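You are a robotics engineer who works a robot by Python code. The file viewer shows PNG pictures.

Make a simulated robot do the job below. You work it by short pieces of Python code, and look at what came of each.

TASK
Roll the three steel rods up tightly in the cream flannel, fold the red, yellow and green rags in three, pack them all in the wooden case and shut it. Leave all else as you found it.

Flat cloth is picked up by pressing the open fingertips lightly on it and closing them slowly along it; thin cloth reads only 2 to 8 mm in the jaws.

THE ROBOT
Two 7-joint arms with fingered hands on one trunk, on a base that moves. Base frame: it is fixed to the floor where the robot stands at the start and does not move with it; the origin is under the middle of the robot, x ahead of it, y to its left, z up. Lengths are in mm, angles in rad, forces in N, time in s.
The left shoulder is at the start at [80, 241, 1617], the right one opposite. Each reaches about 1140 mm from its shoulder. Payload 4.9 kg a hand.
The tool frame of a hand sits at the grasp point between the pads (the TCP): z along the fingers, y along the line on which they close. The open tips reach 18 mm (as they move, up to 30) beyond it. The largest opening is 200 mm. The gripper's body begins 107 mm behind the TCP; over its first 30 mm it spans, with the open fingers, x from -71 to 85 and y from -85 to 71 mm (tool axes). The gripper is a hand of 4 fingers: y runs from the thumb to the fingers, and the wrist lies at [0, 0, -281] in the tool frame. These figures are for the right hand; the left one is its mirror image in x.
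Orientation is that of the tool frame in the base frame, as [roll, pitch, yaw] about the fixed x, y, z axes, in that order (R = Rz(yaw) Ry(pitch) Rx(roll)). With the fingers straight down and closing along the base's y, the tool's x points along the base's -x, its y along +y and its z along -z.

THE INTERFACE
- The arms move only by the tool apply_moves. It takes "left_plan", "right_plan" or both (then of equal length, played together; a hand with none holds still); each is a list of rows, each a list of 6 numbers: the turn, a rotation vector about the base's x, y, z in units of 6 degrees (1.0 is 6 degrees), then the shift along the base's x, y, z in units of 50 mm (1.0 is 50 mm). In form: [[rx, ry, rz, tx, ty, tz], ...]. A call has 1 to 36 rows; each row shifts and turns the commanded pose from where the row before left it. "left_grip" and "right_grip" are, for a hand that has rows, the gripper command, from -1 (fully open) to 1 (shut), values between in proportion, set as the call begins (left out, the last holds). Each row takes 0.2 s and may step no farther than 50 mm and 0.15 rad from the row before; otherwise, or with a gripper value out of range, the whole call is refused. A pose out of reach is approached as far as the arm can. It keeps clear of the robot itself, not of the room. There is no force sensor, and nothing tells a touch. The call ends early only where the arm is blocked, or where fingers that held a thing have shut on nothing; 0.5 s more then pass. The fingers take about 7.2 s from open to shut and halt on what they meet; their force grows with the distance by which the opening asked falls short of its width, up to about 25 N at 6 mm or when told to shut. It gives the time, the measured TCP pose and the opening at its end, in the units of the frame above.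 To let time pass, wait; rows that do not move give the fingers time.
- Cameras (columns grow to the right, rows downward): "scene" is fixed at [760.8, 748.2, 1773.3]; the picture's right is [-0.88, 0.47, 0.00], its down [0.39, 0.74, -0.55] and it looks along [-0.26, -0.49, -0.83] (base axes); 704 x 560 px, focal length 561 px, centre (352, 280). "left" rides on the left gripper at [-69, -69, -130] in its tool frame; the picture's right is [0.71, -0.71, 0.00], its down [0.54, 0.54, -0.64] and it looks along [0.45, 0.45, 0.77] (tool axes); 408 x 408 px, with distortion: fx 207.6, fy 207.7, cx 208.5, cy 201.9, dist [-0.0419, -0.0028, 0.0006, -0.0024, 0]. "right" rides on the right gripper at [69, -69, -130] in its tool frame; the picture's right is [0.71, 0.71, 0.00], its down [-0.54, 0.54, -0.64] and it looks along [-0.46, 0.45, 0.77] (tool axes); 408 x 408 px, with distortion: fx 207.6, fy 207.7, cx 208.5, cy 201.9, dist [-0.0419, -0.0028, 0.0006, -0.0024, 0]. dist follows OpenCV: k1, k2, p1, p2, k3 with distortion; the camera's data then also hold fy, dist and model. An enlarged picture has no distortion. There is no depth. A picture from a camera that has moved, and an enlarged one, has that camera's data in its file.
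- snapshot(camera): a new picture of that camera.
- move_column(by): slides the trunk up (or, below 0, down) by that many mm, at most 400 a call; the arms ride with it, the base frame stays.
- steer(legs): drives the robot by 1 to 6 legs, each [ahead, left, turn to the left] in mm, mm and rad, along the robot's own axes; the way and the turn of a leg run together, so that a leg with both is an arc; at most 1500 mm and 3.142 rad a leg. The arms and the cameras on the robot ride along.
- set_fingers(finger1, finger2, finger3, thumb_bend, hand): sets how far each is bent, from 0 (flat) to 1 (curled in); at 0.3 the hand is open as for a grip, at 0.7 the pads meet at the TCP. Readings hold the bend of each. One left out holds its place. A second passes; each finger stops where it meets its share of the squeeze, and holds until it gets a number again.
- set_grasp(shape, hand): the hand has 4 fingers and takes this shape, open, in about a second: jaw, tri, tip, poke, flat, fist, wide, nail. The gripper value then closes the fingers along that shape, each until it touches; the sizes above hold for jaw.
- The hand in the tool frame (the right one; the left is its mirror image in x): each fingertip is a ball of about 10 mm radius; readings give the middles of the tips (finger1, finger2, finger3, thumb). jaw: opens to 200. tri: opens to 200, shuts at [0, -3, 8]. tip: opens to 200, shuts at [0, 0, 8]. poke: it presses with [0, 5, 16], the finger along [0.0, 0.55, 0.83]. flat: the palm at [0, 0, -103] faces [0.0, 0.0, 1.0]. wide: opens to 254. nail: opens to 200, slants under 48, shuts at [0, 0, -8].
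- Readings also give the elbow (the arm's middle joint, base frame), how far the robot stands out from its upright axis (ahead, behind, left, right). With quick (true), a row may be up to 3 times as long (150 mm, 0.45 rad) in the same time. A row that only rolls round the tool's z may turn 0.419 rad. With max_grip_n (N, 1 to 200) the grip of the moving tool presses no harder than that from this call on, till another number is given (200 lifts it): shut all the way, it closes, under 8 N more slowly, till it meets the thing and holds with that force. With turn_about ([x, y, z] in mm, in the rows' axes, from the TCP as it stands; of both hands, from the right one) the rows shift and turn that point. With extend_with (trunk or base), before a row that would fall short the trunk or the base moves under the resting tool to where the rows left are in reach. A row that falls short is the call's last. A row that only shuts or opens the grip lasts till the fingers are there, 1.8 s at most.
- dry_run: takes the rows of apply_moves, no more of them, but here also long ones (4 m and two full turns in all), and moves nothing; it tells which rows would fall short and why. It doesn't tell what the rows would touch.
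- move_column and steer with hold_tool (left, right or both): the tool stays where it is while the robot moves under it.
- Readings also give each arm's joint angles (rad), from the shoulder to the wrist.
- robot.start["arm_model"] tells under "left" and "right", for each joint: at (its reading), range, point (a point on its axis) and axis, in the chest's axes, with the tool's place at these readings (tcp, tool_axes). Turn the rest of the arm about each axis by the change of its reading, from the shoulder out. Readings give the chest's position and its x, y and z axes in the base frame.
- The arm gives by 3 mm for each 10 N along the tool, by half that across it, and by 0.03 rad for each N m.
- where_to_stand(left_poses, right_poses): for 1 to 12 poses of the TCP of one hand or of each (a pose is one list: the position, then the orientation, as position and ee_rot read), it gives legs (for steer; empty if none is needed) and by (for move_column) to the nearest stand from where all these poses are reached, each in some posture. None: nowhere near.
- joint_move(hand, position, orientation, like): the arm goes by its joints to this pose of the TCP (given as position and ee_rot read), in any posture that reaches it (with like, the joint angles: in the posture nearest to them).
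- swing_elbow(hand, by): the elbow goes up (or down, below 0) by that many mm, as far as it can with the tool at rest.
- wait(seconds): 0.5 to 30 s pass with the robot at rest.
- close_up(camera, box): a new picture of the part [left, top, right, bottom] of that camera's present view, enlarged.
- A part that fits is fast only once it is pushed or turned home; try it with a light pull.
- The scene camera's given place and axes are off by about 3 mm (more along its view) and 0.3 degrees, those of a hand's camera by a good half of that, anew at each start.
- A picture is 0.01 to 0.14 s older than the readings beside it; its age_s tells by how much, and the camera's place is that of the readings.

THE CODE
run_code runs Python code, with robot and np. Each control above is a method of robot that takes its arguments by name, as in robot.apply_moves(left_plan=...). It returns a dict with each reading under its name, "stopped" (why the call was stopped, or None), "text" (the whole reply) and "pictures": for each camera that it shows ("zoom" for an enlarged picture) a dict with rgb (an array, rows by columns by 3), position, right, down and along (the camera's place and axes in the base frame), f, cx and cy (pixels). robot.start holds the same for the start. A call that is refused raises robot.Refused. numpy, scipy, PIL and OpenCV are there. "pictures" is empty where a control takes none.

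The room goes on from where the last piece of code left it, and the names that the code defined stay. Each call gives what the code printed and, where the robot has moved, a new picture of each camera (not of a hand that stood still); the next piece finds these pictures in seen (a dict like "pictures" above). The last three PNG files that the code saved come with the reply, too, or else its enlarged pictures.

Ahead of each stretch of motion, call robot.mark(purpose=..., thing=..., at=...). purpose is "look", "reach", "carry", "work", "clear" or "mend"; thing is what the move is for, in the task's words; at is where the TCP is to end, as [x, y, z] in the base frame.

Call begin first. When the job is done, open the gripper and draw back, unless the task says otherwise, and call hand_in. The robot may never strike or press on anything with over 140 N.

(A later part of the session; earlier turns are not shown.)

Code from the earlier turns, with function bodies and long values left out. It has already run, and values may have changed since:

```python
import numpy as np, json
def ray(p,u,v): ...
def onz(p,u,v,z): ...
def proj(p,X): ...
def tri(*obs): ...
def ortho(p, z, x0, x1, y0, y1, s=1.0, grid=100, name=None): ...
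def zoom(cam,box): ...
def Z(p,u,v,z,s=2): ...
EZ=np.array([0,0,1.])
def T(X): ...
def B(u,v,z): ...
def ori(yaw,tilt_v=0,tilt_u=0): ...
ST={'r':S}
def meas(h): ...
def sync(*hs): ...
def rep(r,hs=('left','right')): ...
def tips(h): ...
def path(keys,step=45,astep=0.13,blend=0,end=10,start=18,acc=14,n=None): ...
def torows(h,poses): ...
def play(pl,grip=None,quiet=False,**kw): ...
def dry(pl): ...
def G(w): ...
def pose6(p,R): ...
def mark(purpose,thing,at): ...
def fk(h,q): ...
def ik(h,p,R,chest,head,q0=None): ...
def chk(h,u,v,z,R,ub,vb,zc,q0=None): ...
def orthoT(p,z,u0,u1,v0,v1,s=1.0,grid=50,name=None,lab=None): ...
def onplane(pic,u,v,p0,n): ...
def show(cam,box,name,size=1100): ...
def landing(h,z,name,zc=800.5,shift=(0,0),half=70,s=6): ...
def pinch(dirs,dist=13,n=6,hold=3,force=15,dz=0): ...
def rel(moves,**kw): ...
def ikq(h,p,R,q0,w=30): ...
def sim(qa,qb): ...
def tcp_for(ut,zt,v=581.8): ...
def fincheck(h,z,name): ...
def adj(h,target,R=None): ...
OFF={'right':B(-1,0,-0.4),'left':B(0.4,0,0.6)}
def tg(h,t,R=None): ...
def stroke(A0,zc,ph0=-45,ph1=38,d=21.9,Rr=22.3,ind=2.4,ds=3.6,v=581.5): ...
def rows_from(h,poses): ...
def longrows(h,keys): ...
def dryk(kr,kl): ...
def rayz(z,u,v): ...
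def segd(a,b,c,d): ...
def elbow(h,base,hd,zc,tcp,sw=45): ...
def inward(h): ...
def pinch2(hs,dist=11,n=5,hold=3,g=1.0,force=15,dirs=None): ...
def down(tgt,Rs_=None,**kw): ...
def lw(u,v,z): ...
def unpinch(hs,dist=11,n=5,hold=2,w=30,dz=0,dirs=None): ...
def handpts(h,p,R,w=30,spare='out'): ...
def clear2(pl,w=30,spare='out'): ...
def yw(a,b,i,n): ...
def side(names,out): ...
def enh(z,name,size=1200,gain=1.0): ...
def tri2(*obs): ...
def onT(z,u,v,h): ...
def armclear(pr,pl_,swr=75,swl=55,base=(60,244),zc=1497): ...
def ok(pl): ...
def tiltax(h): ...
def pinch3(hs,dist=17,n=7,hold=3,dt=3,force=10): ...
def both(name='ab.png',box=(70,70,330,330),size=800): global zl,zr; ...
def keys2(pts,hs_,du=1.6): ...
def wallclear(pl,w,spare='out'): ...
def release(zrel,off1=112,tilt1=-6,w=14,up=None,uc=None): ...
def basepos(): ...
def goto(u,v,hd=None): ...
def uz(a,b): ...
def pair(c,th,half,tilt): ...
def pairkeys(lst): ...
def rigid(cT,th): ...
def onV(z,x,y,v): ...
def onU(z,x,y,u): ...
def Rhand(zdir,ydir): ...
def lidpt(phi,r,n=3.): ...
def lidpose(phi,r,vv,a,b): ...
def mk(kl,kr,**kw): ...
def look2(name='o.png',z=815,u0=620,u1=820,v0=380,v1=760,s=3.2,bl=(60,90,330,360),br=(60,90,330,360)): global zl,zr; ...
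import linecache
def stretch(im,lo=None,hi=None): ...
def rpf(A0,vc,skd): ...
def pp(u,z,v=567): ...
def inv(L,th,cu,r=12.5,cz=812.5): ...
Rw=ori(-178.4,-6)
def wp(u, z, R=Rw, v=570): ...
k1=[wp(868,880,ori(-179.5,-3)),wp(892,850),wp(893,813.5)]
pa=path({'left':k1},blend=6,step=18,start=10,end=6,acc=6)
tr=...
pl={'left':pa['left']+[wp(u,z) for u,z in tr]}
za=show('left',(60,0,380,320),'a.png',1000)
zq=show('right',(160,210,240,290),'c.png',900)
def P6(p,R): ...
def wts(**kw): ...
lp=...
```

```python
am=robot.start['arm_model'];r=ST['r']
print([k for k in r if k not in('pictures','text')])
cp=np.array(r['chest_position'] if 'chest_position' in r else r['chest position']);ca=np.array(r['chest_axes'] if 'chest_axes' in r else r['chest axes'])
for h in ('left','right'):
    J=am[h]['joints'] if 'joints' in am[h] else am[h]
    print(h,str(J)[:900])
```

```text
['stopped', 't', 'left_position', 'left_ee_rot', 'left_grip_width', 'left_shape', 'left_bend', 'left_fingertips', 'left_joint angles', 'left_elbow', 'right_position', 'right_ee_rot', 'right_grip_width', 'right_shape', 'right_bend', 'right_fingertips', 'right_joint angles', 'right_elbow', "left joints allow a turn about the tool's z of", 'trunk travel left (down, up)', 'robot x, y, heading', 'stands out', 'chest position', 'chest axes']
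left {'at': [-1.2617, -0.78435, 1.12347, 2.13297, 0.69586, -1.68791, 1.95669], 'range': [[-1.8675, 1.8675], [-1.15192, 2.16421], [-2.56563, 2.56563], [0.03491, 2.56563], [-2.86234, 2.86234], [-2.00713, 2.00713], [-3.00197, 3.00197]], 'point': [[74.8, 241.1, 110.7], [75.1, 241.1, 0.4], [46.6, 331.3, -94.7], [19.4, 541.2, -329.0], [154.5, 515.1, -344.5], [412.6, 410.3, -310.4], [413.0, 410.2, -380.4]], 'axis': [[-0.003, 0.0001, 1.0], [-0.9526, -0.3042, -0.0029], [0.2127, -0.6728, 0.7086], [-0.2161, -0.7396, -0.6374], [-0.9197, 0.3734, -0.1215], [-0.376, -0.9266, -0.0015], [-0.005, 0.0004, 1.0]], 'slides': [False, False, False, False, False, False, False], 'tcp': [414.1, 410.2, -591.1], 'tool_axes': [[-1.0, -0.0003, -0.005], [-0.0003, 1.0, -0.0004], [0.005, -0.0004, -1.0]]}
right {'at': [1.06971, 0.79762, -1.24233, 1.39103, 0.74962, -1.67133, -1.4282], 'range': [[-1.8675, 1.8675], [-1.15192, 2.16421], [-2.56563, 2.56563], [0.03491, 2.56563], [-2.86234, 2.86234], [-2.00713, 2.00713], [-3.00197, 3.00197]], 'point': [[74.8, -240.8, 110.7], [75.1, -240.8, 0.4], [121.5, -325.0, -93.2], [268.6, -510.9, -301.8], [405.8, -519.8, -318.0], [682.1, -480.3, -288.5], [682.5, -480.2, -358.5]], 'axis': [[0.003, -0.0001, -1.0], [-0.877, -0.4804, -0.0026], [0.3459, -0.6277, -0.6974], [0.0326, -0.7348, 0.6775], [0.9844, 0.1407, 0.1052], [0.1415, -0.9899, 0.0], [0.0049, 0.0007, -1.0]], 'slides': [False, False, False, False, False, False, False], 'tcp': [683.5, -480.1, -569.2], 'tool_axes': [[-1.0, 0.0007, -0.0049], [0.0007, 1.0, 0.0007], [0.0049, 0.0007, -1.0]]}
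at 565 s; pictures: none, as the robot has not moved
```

```python
def bstroke(Af,vc,skd,zc=834.0,ph0=-48,ph1=38,ind=2.2):
    pts,adv=stroke(Af,zc,ph0=ph0,ph1=ph1,ind=ind);pts=[(2*Af-u,z) for u,z in pts]
    return pts,adv,rpf(Af,vc,skd)
OFF['left']=np.array([0.0,0.3,-0.7])
pts,adv,rp=bstroke(819,570,1.0);Rst=ori(-179)
u0,z0=pts[0];u1,z1=pts[-1];print(adv,pts[0],pts[-1])
seq=[(815,880),(829,866),(u0,z0+27),(u0,z0+16),(u0+.5,z0+9),(u0+1,z0+3)]+pts+[(u1-1,z1+6),(u1+3,z1+18),(u1+14,z1+38),(u1+32,z1+54),(u1+50,z1+60)]
Rl=[ori(-178.6,-4),ori(-178.8,-2)]+[Rst]*(len(seq)-2)
pl={'left':[tg('left',rp(u,z),R) for (u,z),R in zip(seq,Rl)]}
print(len(seq),ok(pl),min(clear2(pl,100)))
mark('mend','cream flannel with the rods: roll it back to its first turn',pl['left'][-1][0])
r=play(pl)
def lookL(u0,u1,z=818,box=(60,0,390,330)):
    global za
    za=show('left',box,'a.png',900)
    stretch(orthoT(za,z,u0,u1,400,720,s=4.2,grid=10)).save('b.png')
lookL(640,840)
```

```text
79.25590368035867 (np.float64(835.5721296081459), np.float64(824.4216125218024)) (np.float64(682.2148454198792), np.float64(827.0726398054298))
35 True 112
left t=573.0 T [732.7 568.8 895.4] err [ 0.5  0.6 -0.6] rot err 0.2 w 99.5 tip bend [0.0, 0.5, 0.0, 0.5] q [0.33, 1.342, -2.04, 1.433, 1.377, -1.084, -0.342]
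at 573 s; pictures: scene, left, a.png, b.png
```

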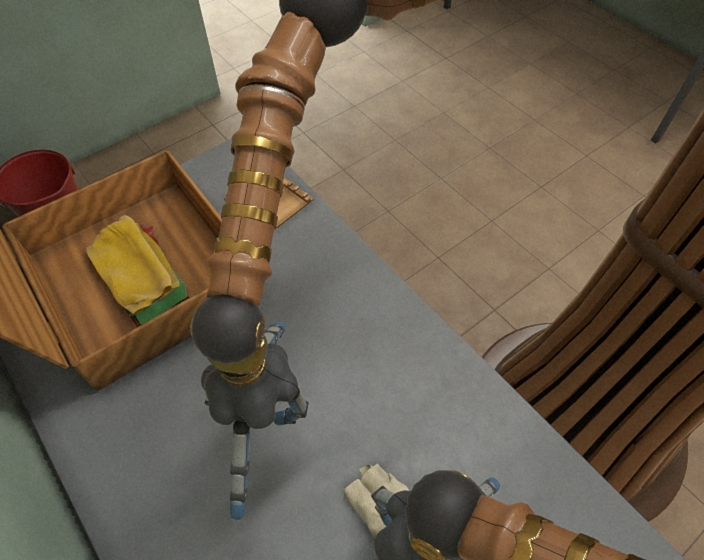

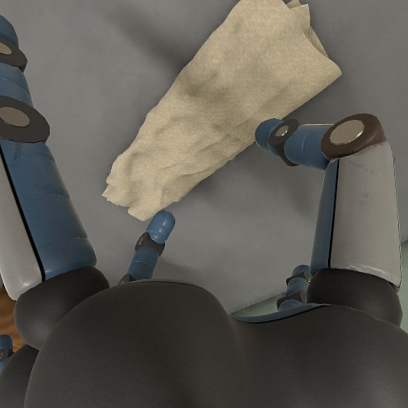

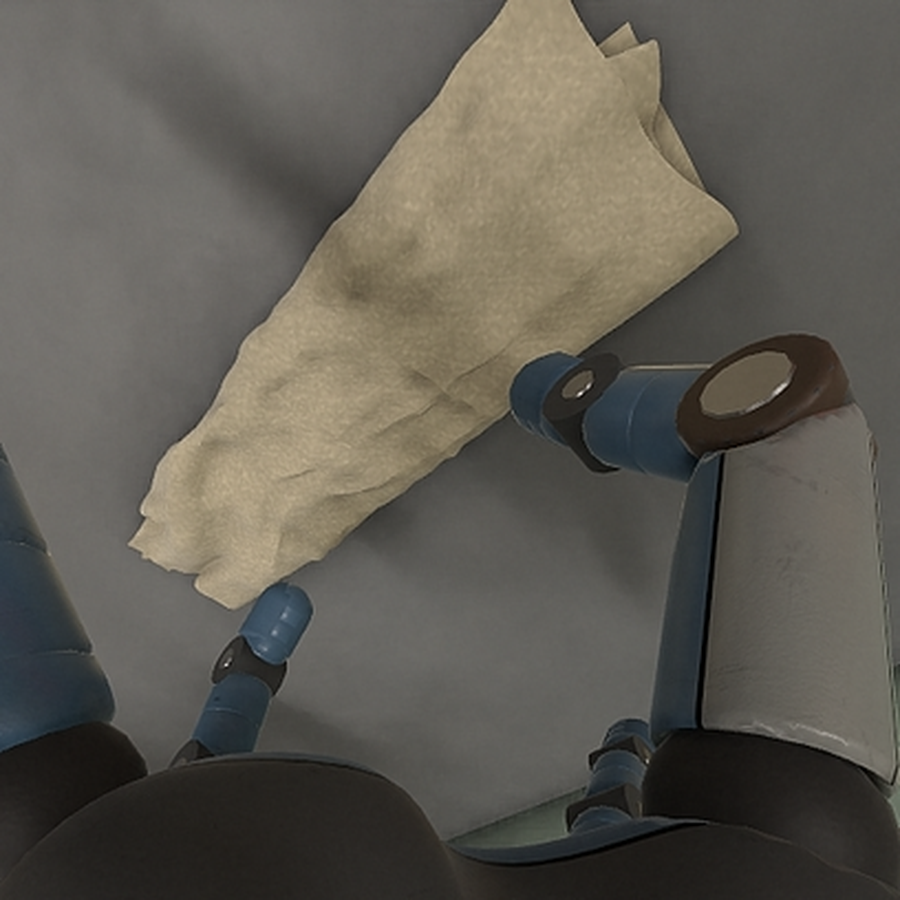

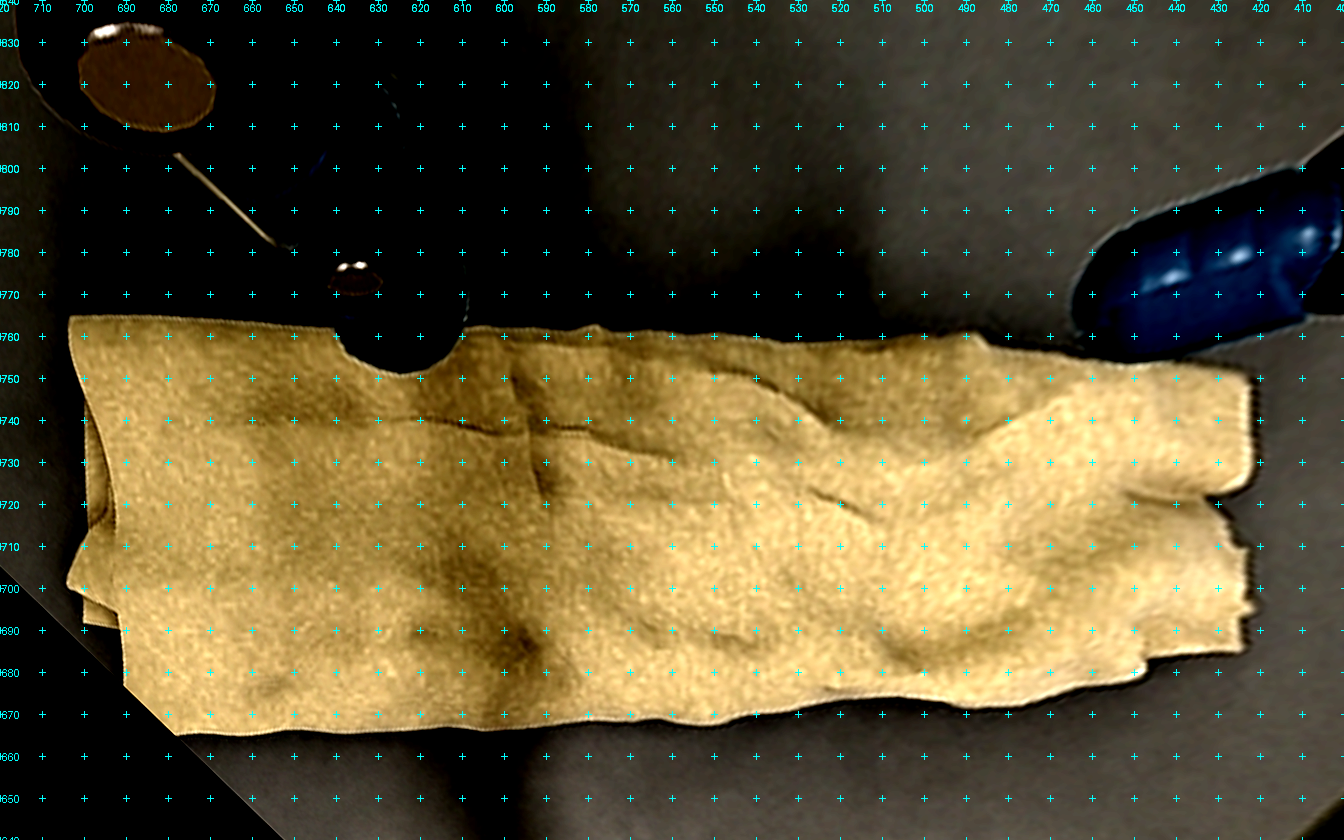

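```python
pts,adv,rp=bstroke(747,570,0.0,ind=2.6);Rst=ori(-180)
u0,z0=pts[0];u1,z1=pts[-1]
seq=[(745,880),(757,866),(u0,z0+27),(u0,z0+16),(u0+.5,z0+9),(u0+1,z0+3)]+pts+[(u1-1,z1+6),(u1+3,z1+18),(u1+14,z1+38),(u1+32,z1+54),(u1+50,z1+60)]
pl={'left':[tg('left',rp(u,z),Rst) for (u,z) in seq]}
print(len(seq),ok(pl),min(clear2(pl,100)))
mark('mend','cream flannel with the rods: roll it back to its first turn',pl['left'][-1][0])
r=play(pl)
lookL(570,800)
```

```text
35 True 143
left t=580.5 T [660.3 570.1 894.8] err [ 0.2  0.4 -0.8] rot err 0.2 w 98.8 tip bend [0.0, 0.5, 0.0, 0.5] q [0.384, 1.354, -2.094, 1.649, 1.276, -1.084, -0.166]
at 580 s; pictures: scene, left, a.png, b.png
```

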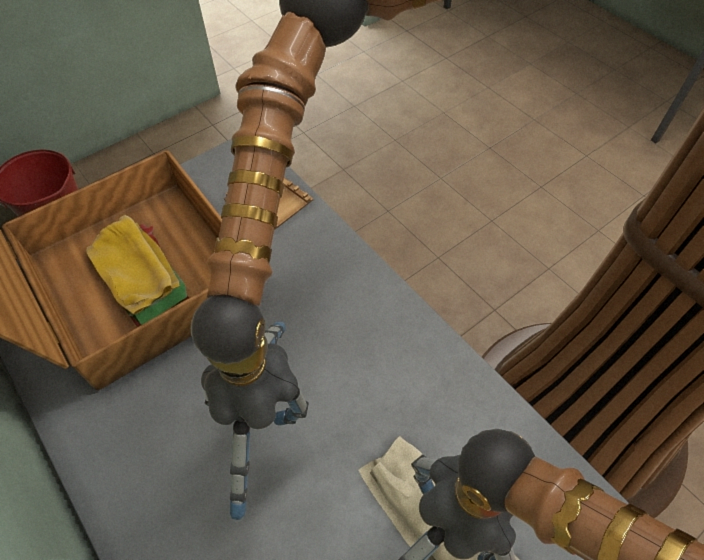

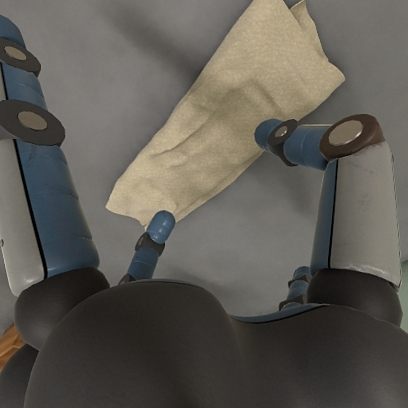

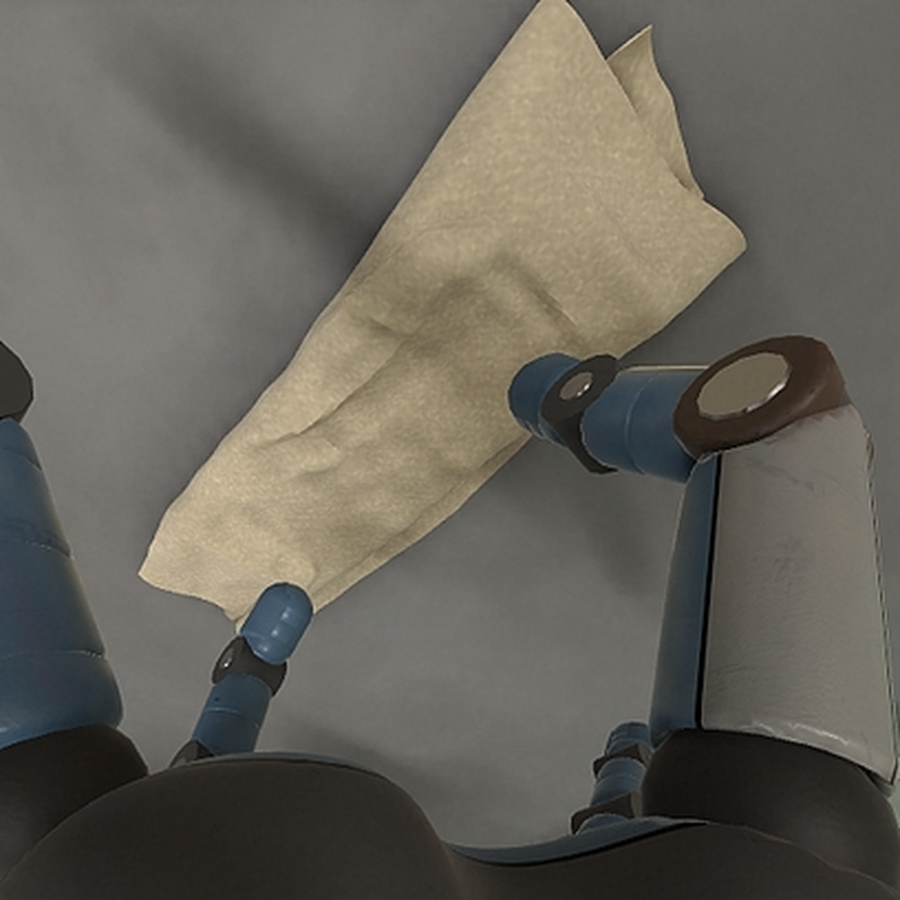

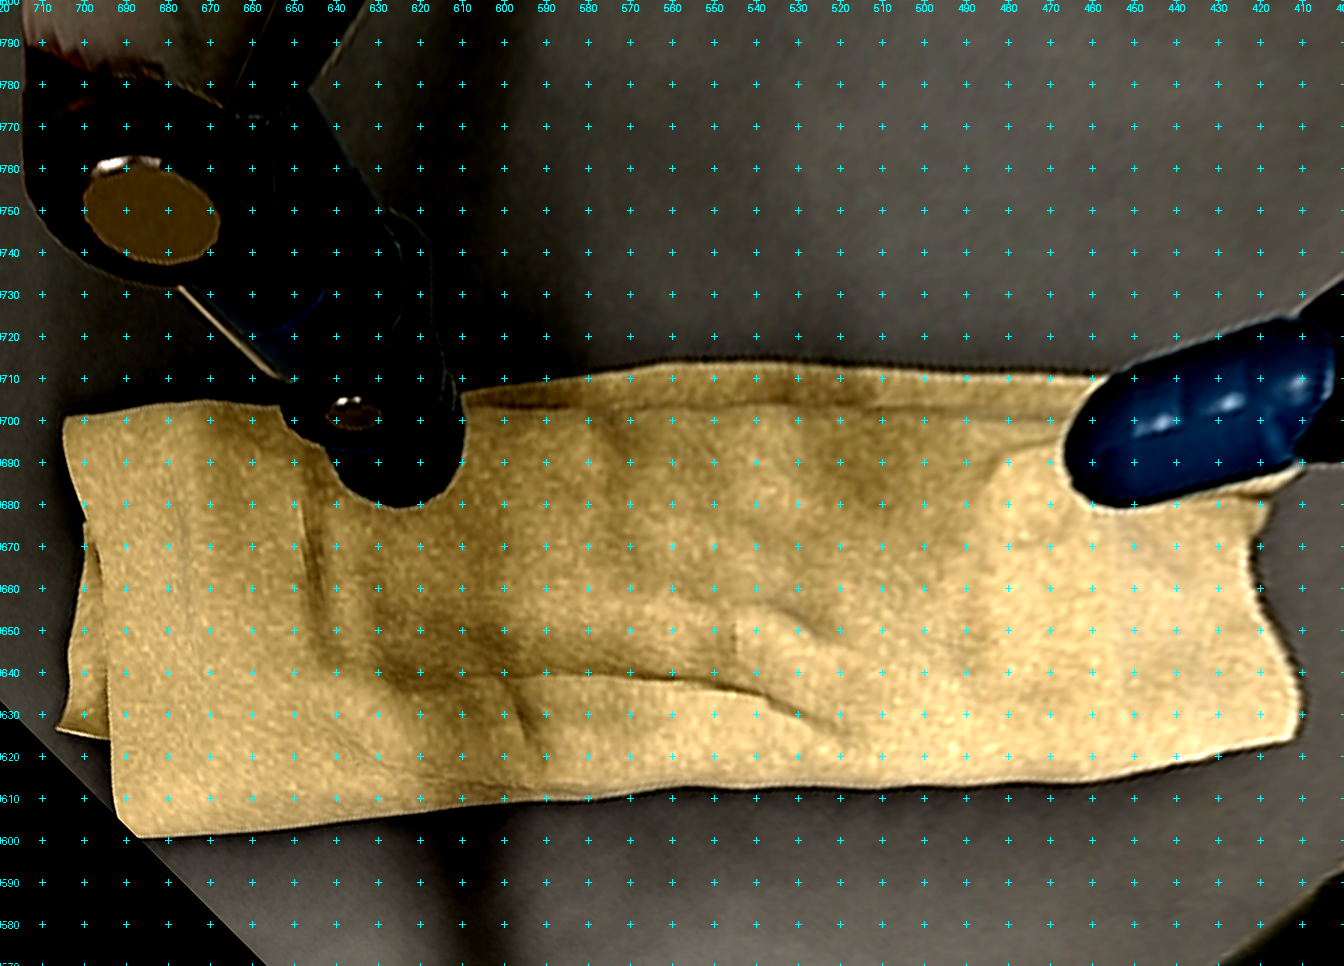

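```python
zs=show('scene',(345,425,465,545),'a.png',1100)
zq=show('right',(235,190,325,280),'b.png',1000)
zz=show('left',(270,0,360,110),'c.png',900)
```

```text
at 580 s; pictures: a.png, b.png, c.png
```

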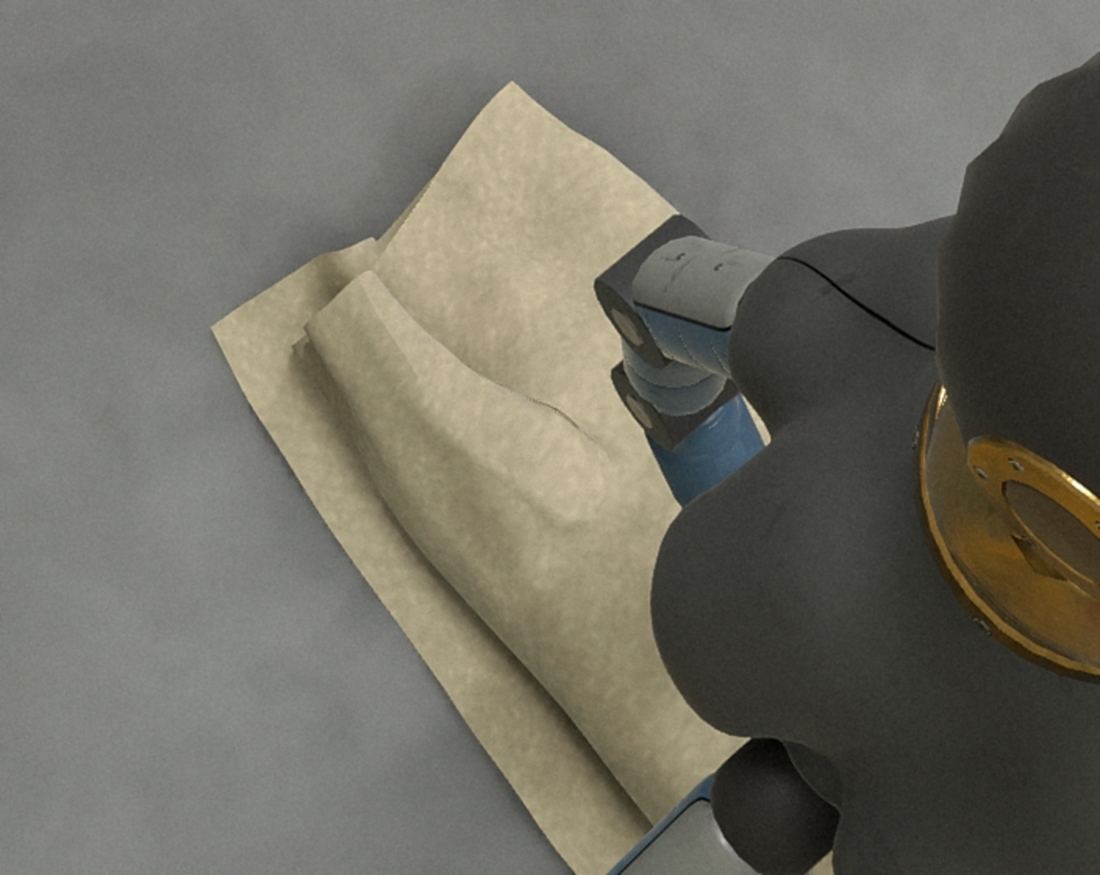

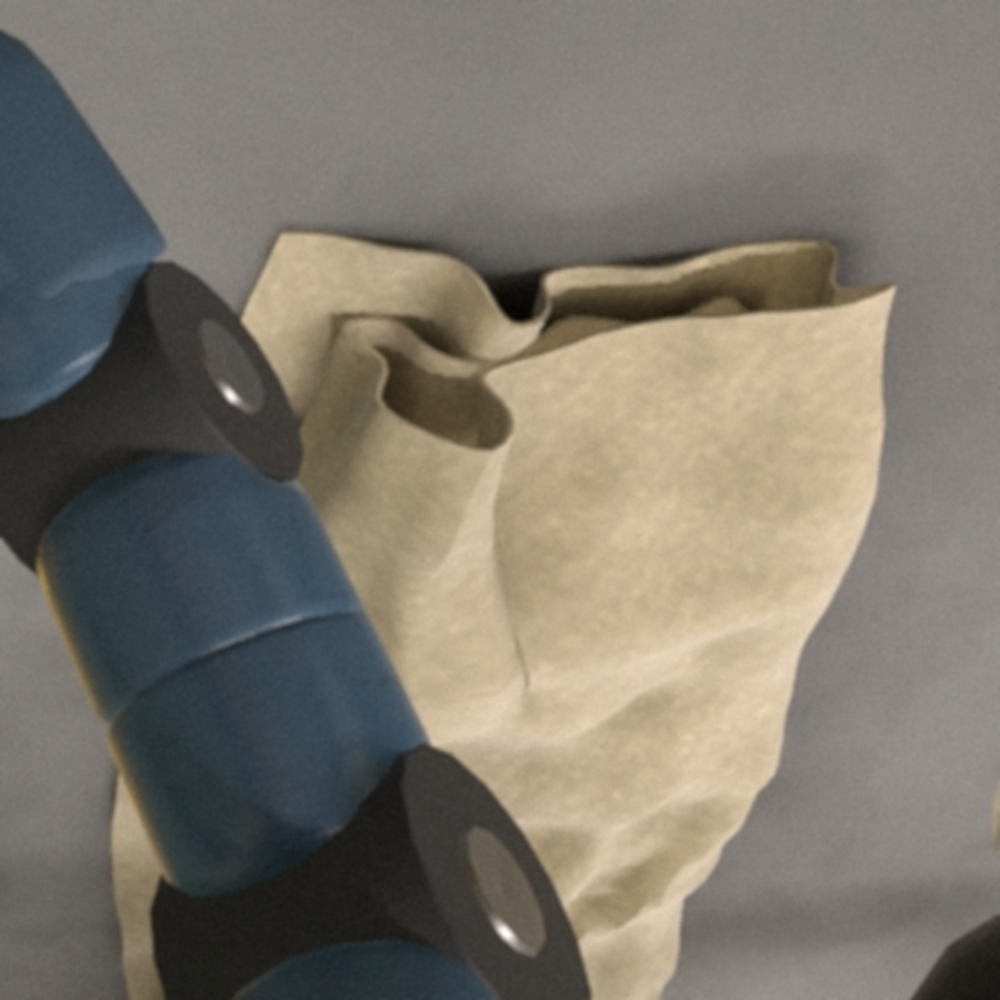

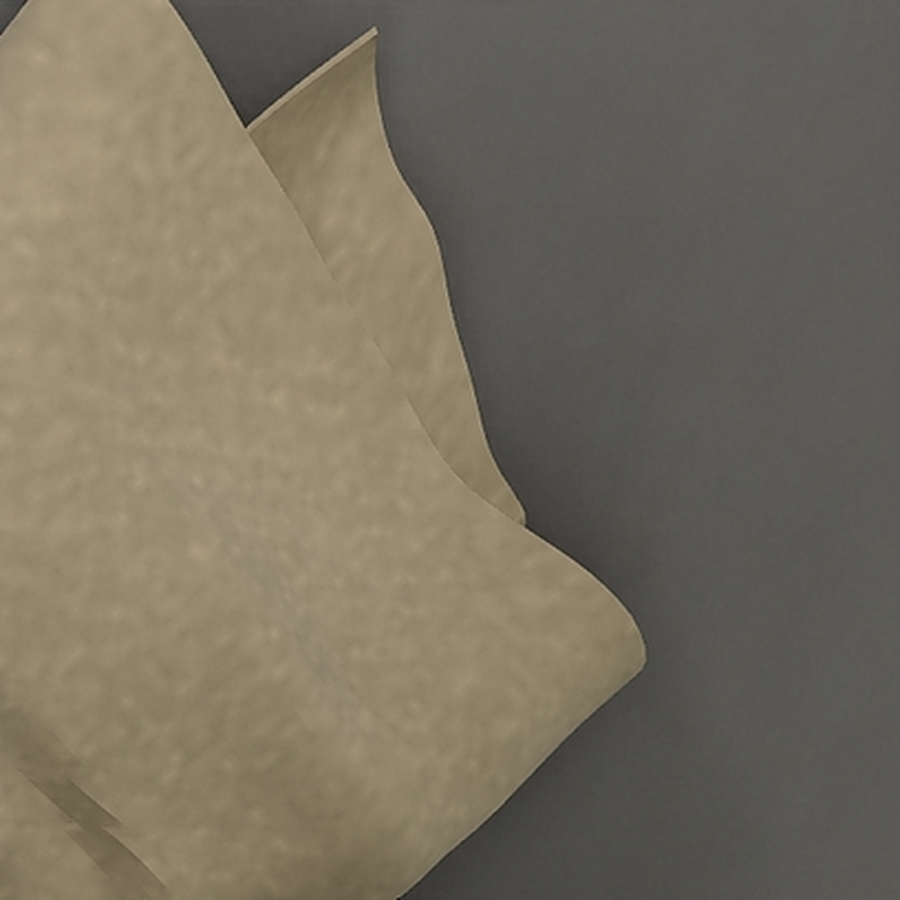

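```python
pts,adv,rp=bstroke(688,570,0.5,ind=2.6,ph1=42);Rst=ori(-179.5)
u0,z0=pts[0];u1,z1=pts[-1]
seq=[(680,880),(696,866),(u0,z0+27),(u0,z0+16),(u0+.5,z0+9),(u0+1,z0+3)]+pts+[(u1-1,z1+6),(u1+3,z1+18),(u1+14,z1+38),(u1+34,z1+54),(u1+58,z1+60)]
pl={'left':[tg('left',rp(u,z),Rst) for (u,z) in seq]}
print(len(seq),ok(pl),min(clear2(pl,100)))
mark('mend','cream flannel with the rods: roll it back to its first turn',pl['left'][-1][0])
r=play(pl)
lookL(510,760)
zs=show('scene',(350,400,500,560),'c.png',1100)
```

```text
35 True 153
left t=588.0 T [606.1 569.2 894.5] err [-0.3  0.2 -0.1] rot err 0.1 w 99.6 tip bend [0.0, 0.5, 0.0, 0.5] q [0.412, 1.351, -2.128, 1.791, 1.192, -1.098, -0.021]
at 588 s; pictures: scene, left, a.png, b.png, c.png
```

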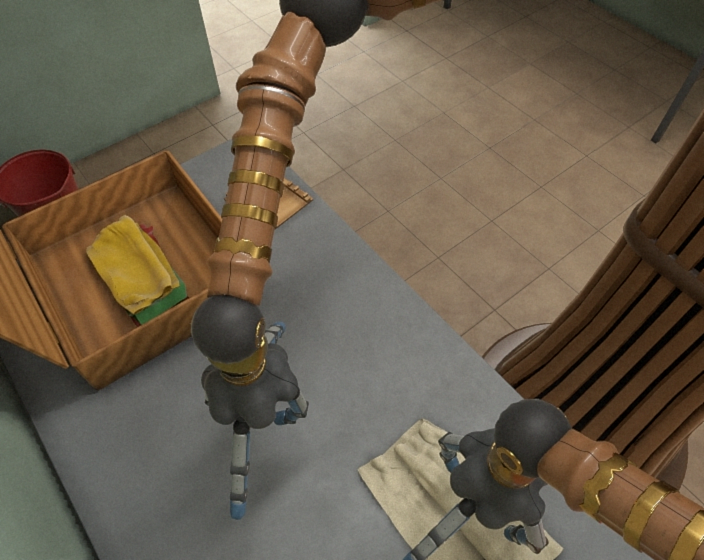

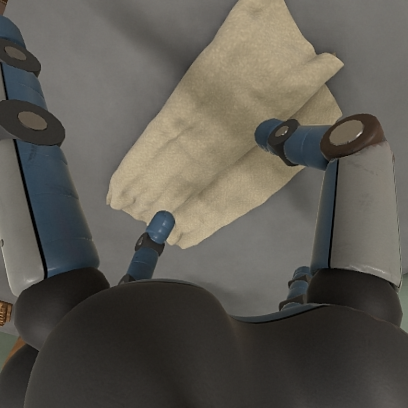

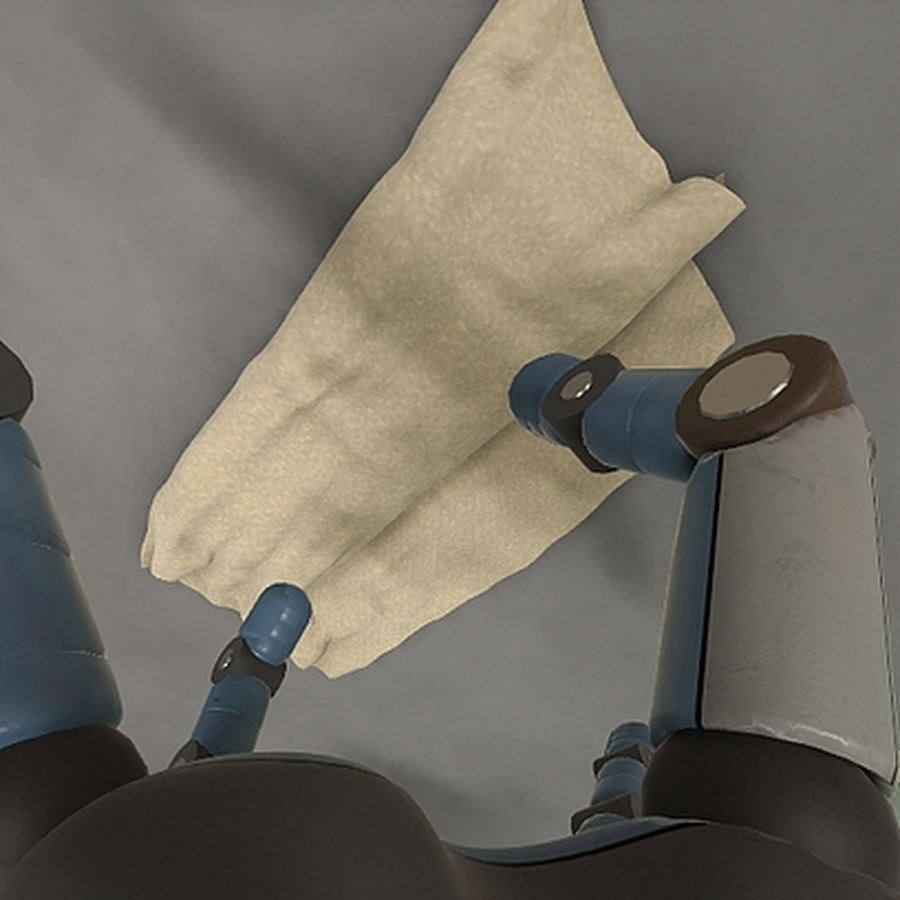

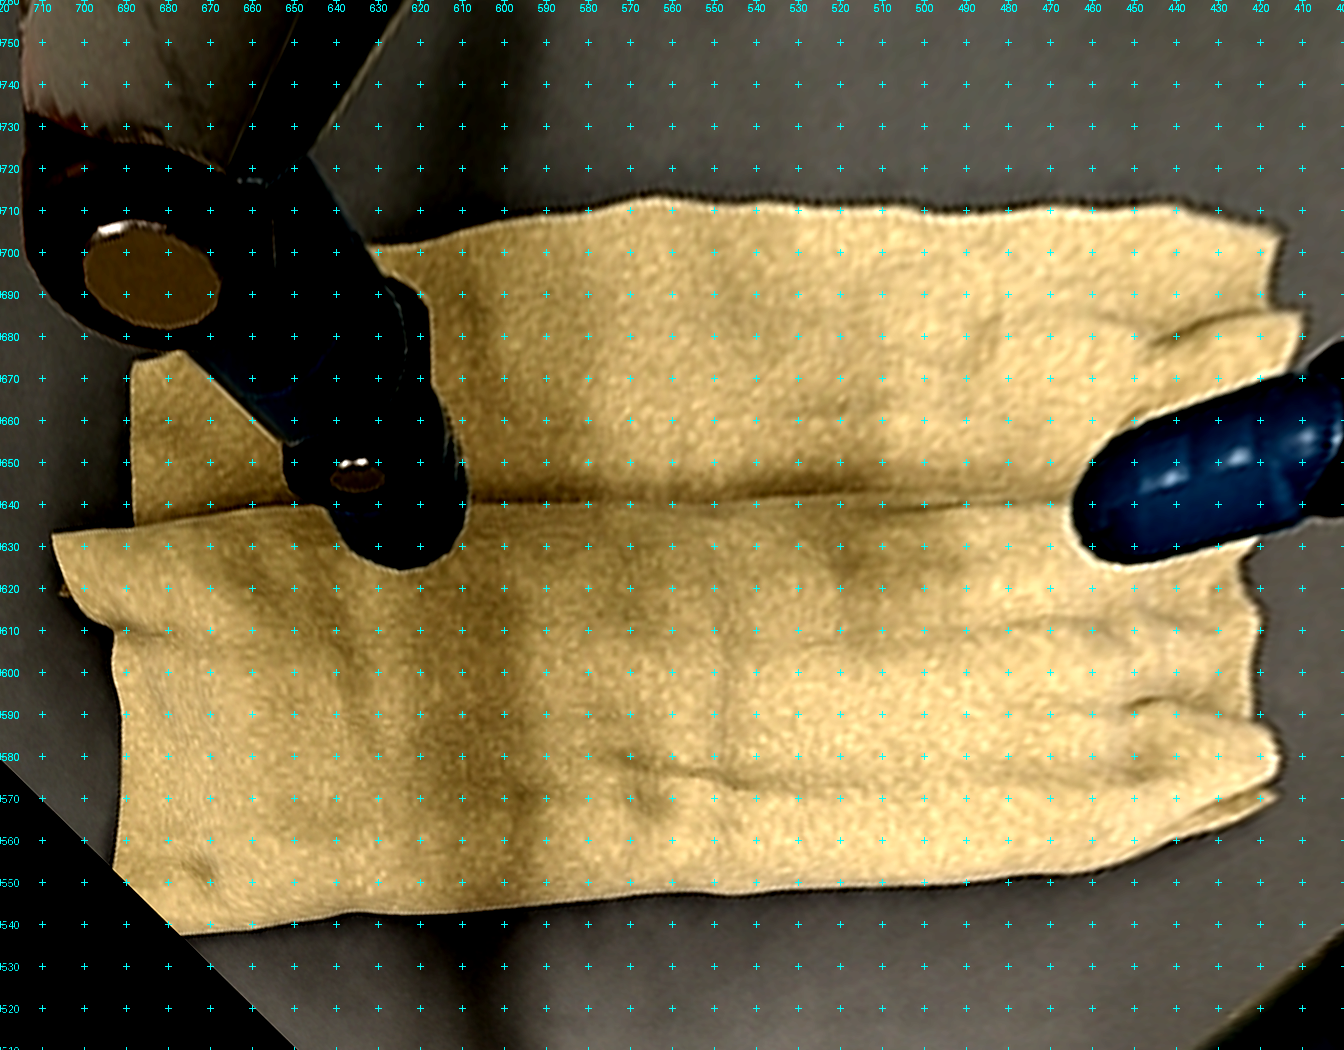

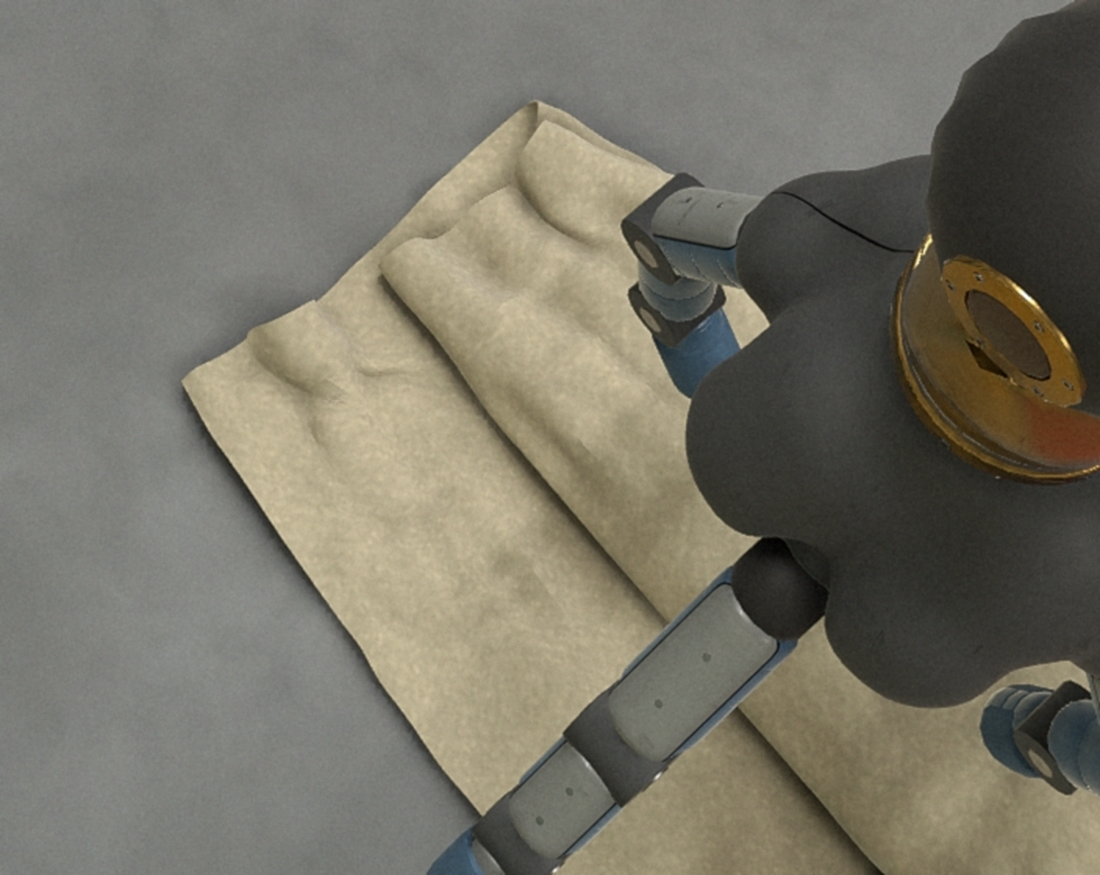

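```python
Rd=ori(-179.7)
OFF['left']=np.array([-0.2,0.2,-0.1])
pa=path({'left':[tg('left',(645,570,882),Rd),tg('left',(662,570,850),Rd),tg('left',(662,570,822.0),Rd)]},blend=6,step=18,start=10,end=5,acc=6)
pl={'left':pa['left']+[tg('left',(u,570,822.0),Rd) for u in (658,653,648,643,638,632,626,620,615,611,608,606)]}
print(len(pl['left']),ok(pl))
mark('mend','cream flannel with the rods: tighten the first turn',pl['left'][-1][0])
r=play(pl)
lookL(490,740,box=(40,0,408,330))
zs=show('scene',(360,390,510,550),'c.png',1100)
```

```text
20 True
left t=592.4 T [606.5 570.2 821.3] err [ 0.4  0.5 -0.8] rot err 0.3 w 99.6 tip bend [0.0, 0.5, 0.0, 0.5] q [0.386, 1.241, -2.176, 1.651, 1.126, -1.033, -0.061]
at 592 s; pictures: scene, left, a.png, b.png, c.png
```

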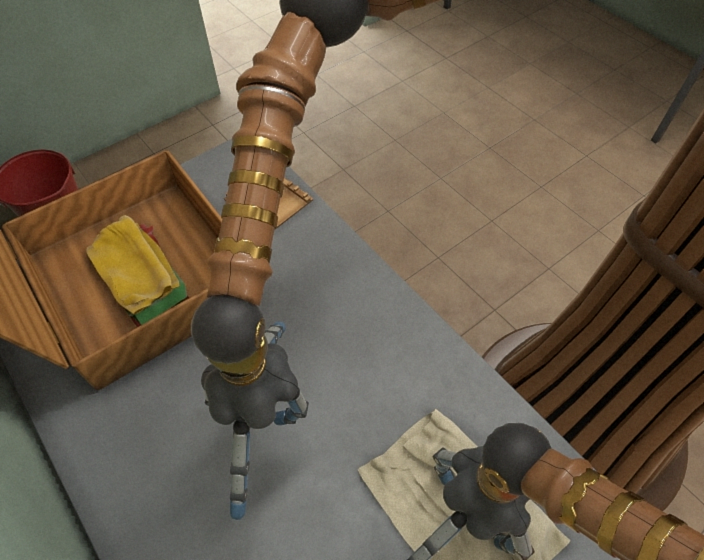

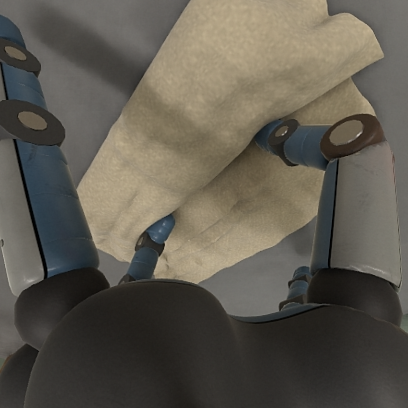

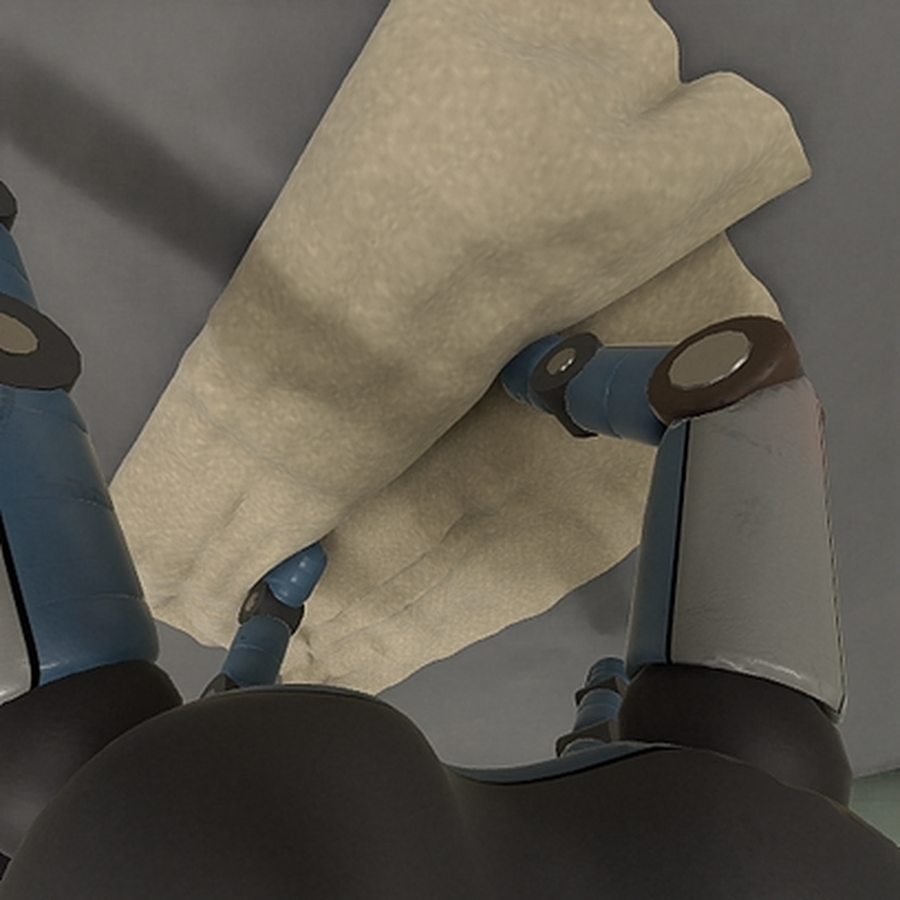

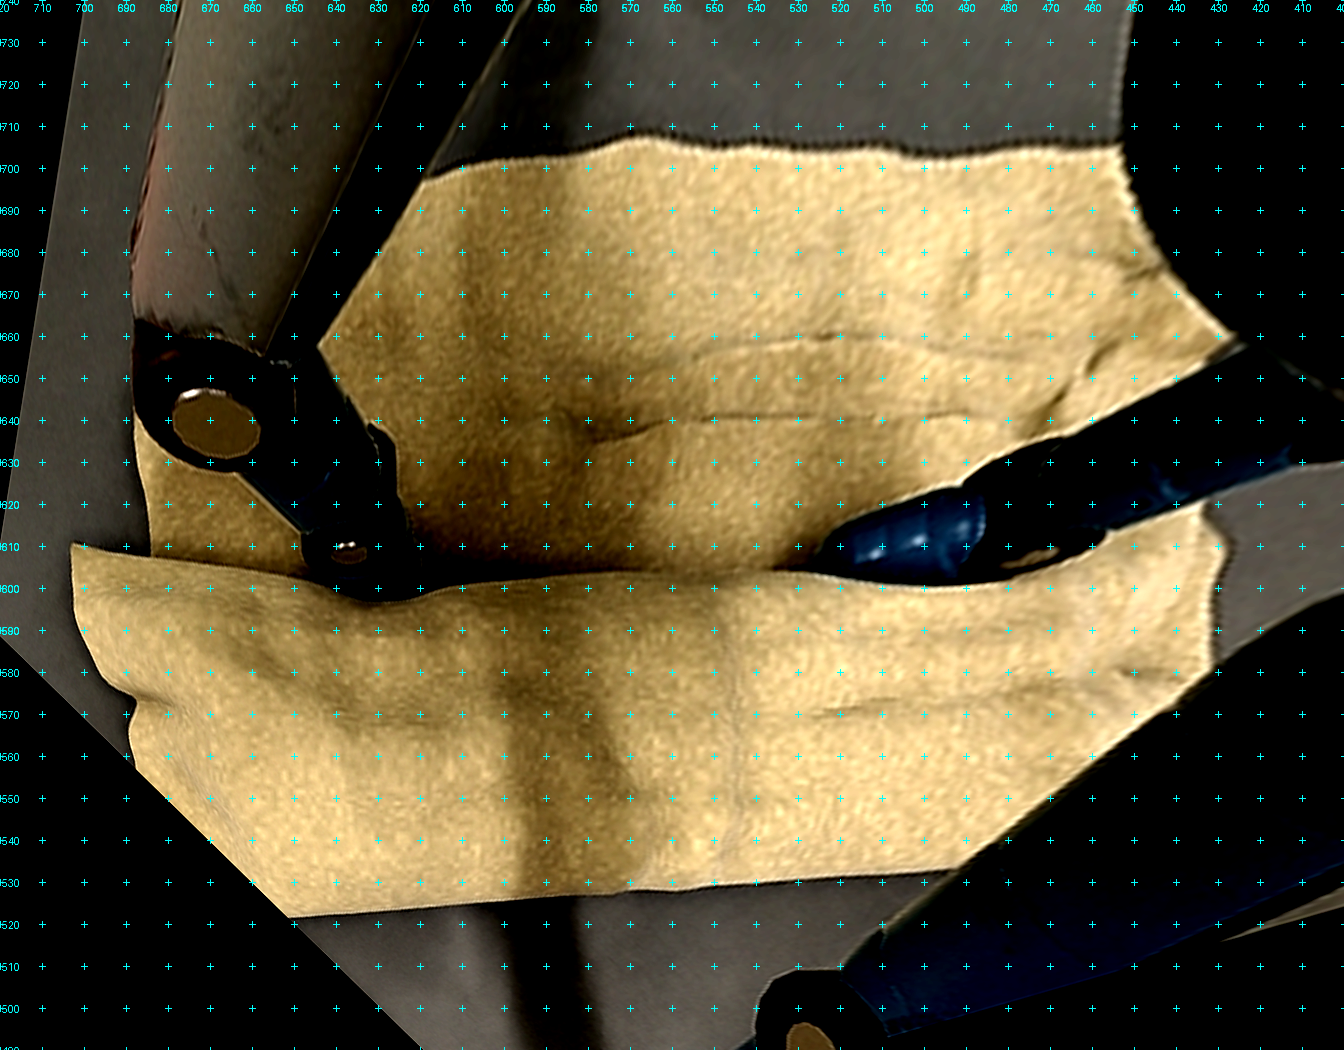

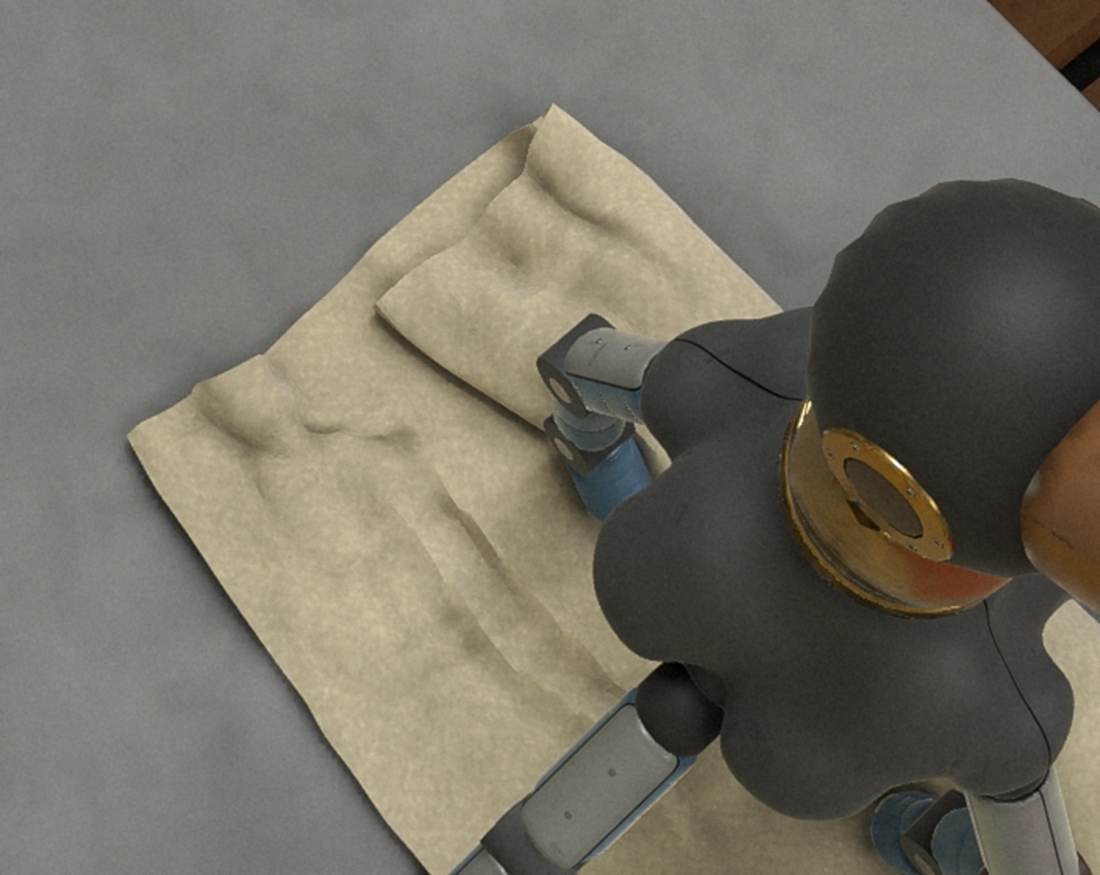

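```python
A0=541.0;rp=rpf(A0,570,1.2);Rst=ori(-178.8)
pts,adv=stroke(A0,833.0,ph0=-45,ph1=30,ind=2.6);print(len(pts),adv,pts[0],pts[-1])
u0,z0=pts[0];u1,z1=pts[-1]
pa=path({'left':[tg('left',(613,570,825),Rd),tg('left',(616,570,858),Rd),tg('left',(570,570,872),Rst),tg('left',rp(u0,z0+26),Rst)]},blend=6,step=22,start=5,end=10,acc=8)
seq=[(u0,z0+16),(u0-.5,z0+9),(u0-1,z0+3)]+pts+[(u1+1,z1+6),(u1-3,z1+18),(u1-14,z1+38),(u1-30,z1+54),(u1-46,z1+60)]
pb={'left':[tg('left',rp(u,z),Rst) for u,z in seq]}
mark('reach','cream flannel with the rods',pa['left'][-1][0])
r=play(pa,quiet=True)
mark('work','cream flannel with the rods: roll it up',pb['left'][-1][0])
r=play(pb)
lookL(540,760)
zs=show('scene',(350,400,500,560),'c.png',1100)
```

```text
22 74.97461102521657 (np.float64(525.23151877954), np.float64(823.86848122046)) (np.float64(670.9246110252164), np.float64(827.4123665043929))
left t=601.2 T [625.9 572.  895. ] err [ 0.9  0.5 -0.7] rot err 0.3 w 100.3 tip bend [0.0, 0.5, 0.0, 0.5] q [0.412, 1.351, -2.114, 1.745, 1.216, -1.094, -0.058]
at 601 s; pictures: scene, left, a.png, b.png, c.png
```

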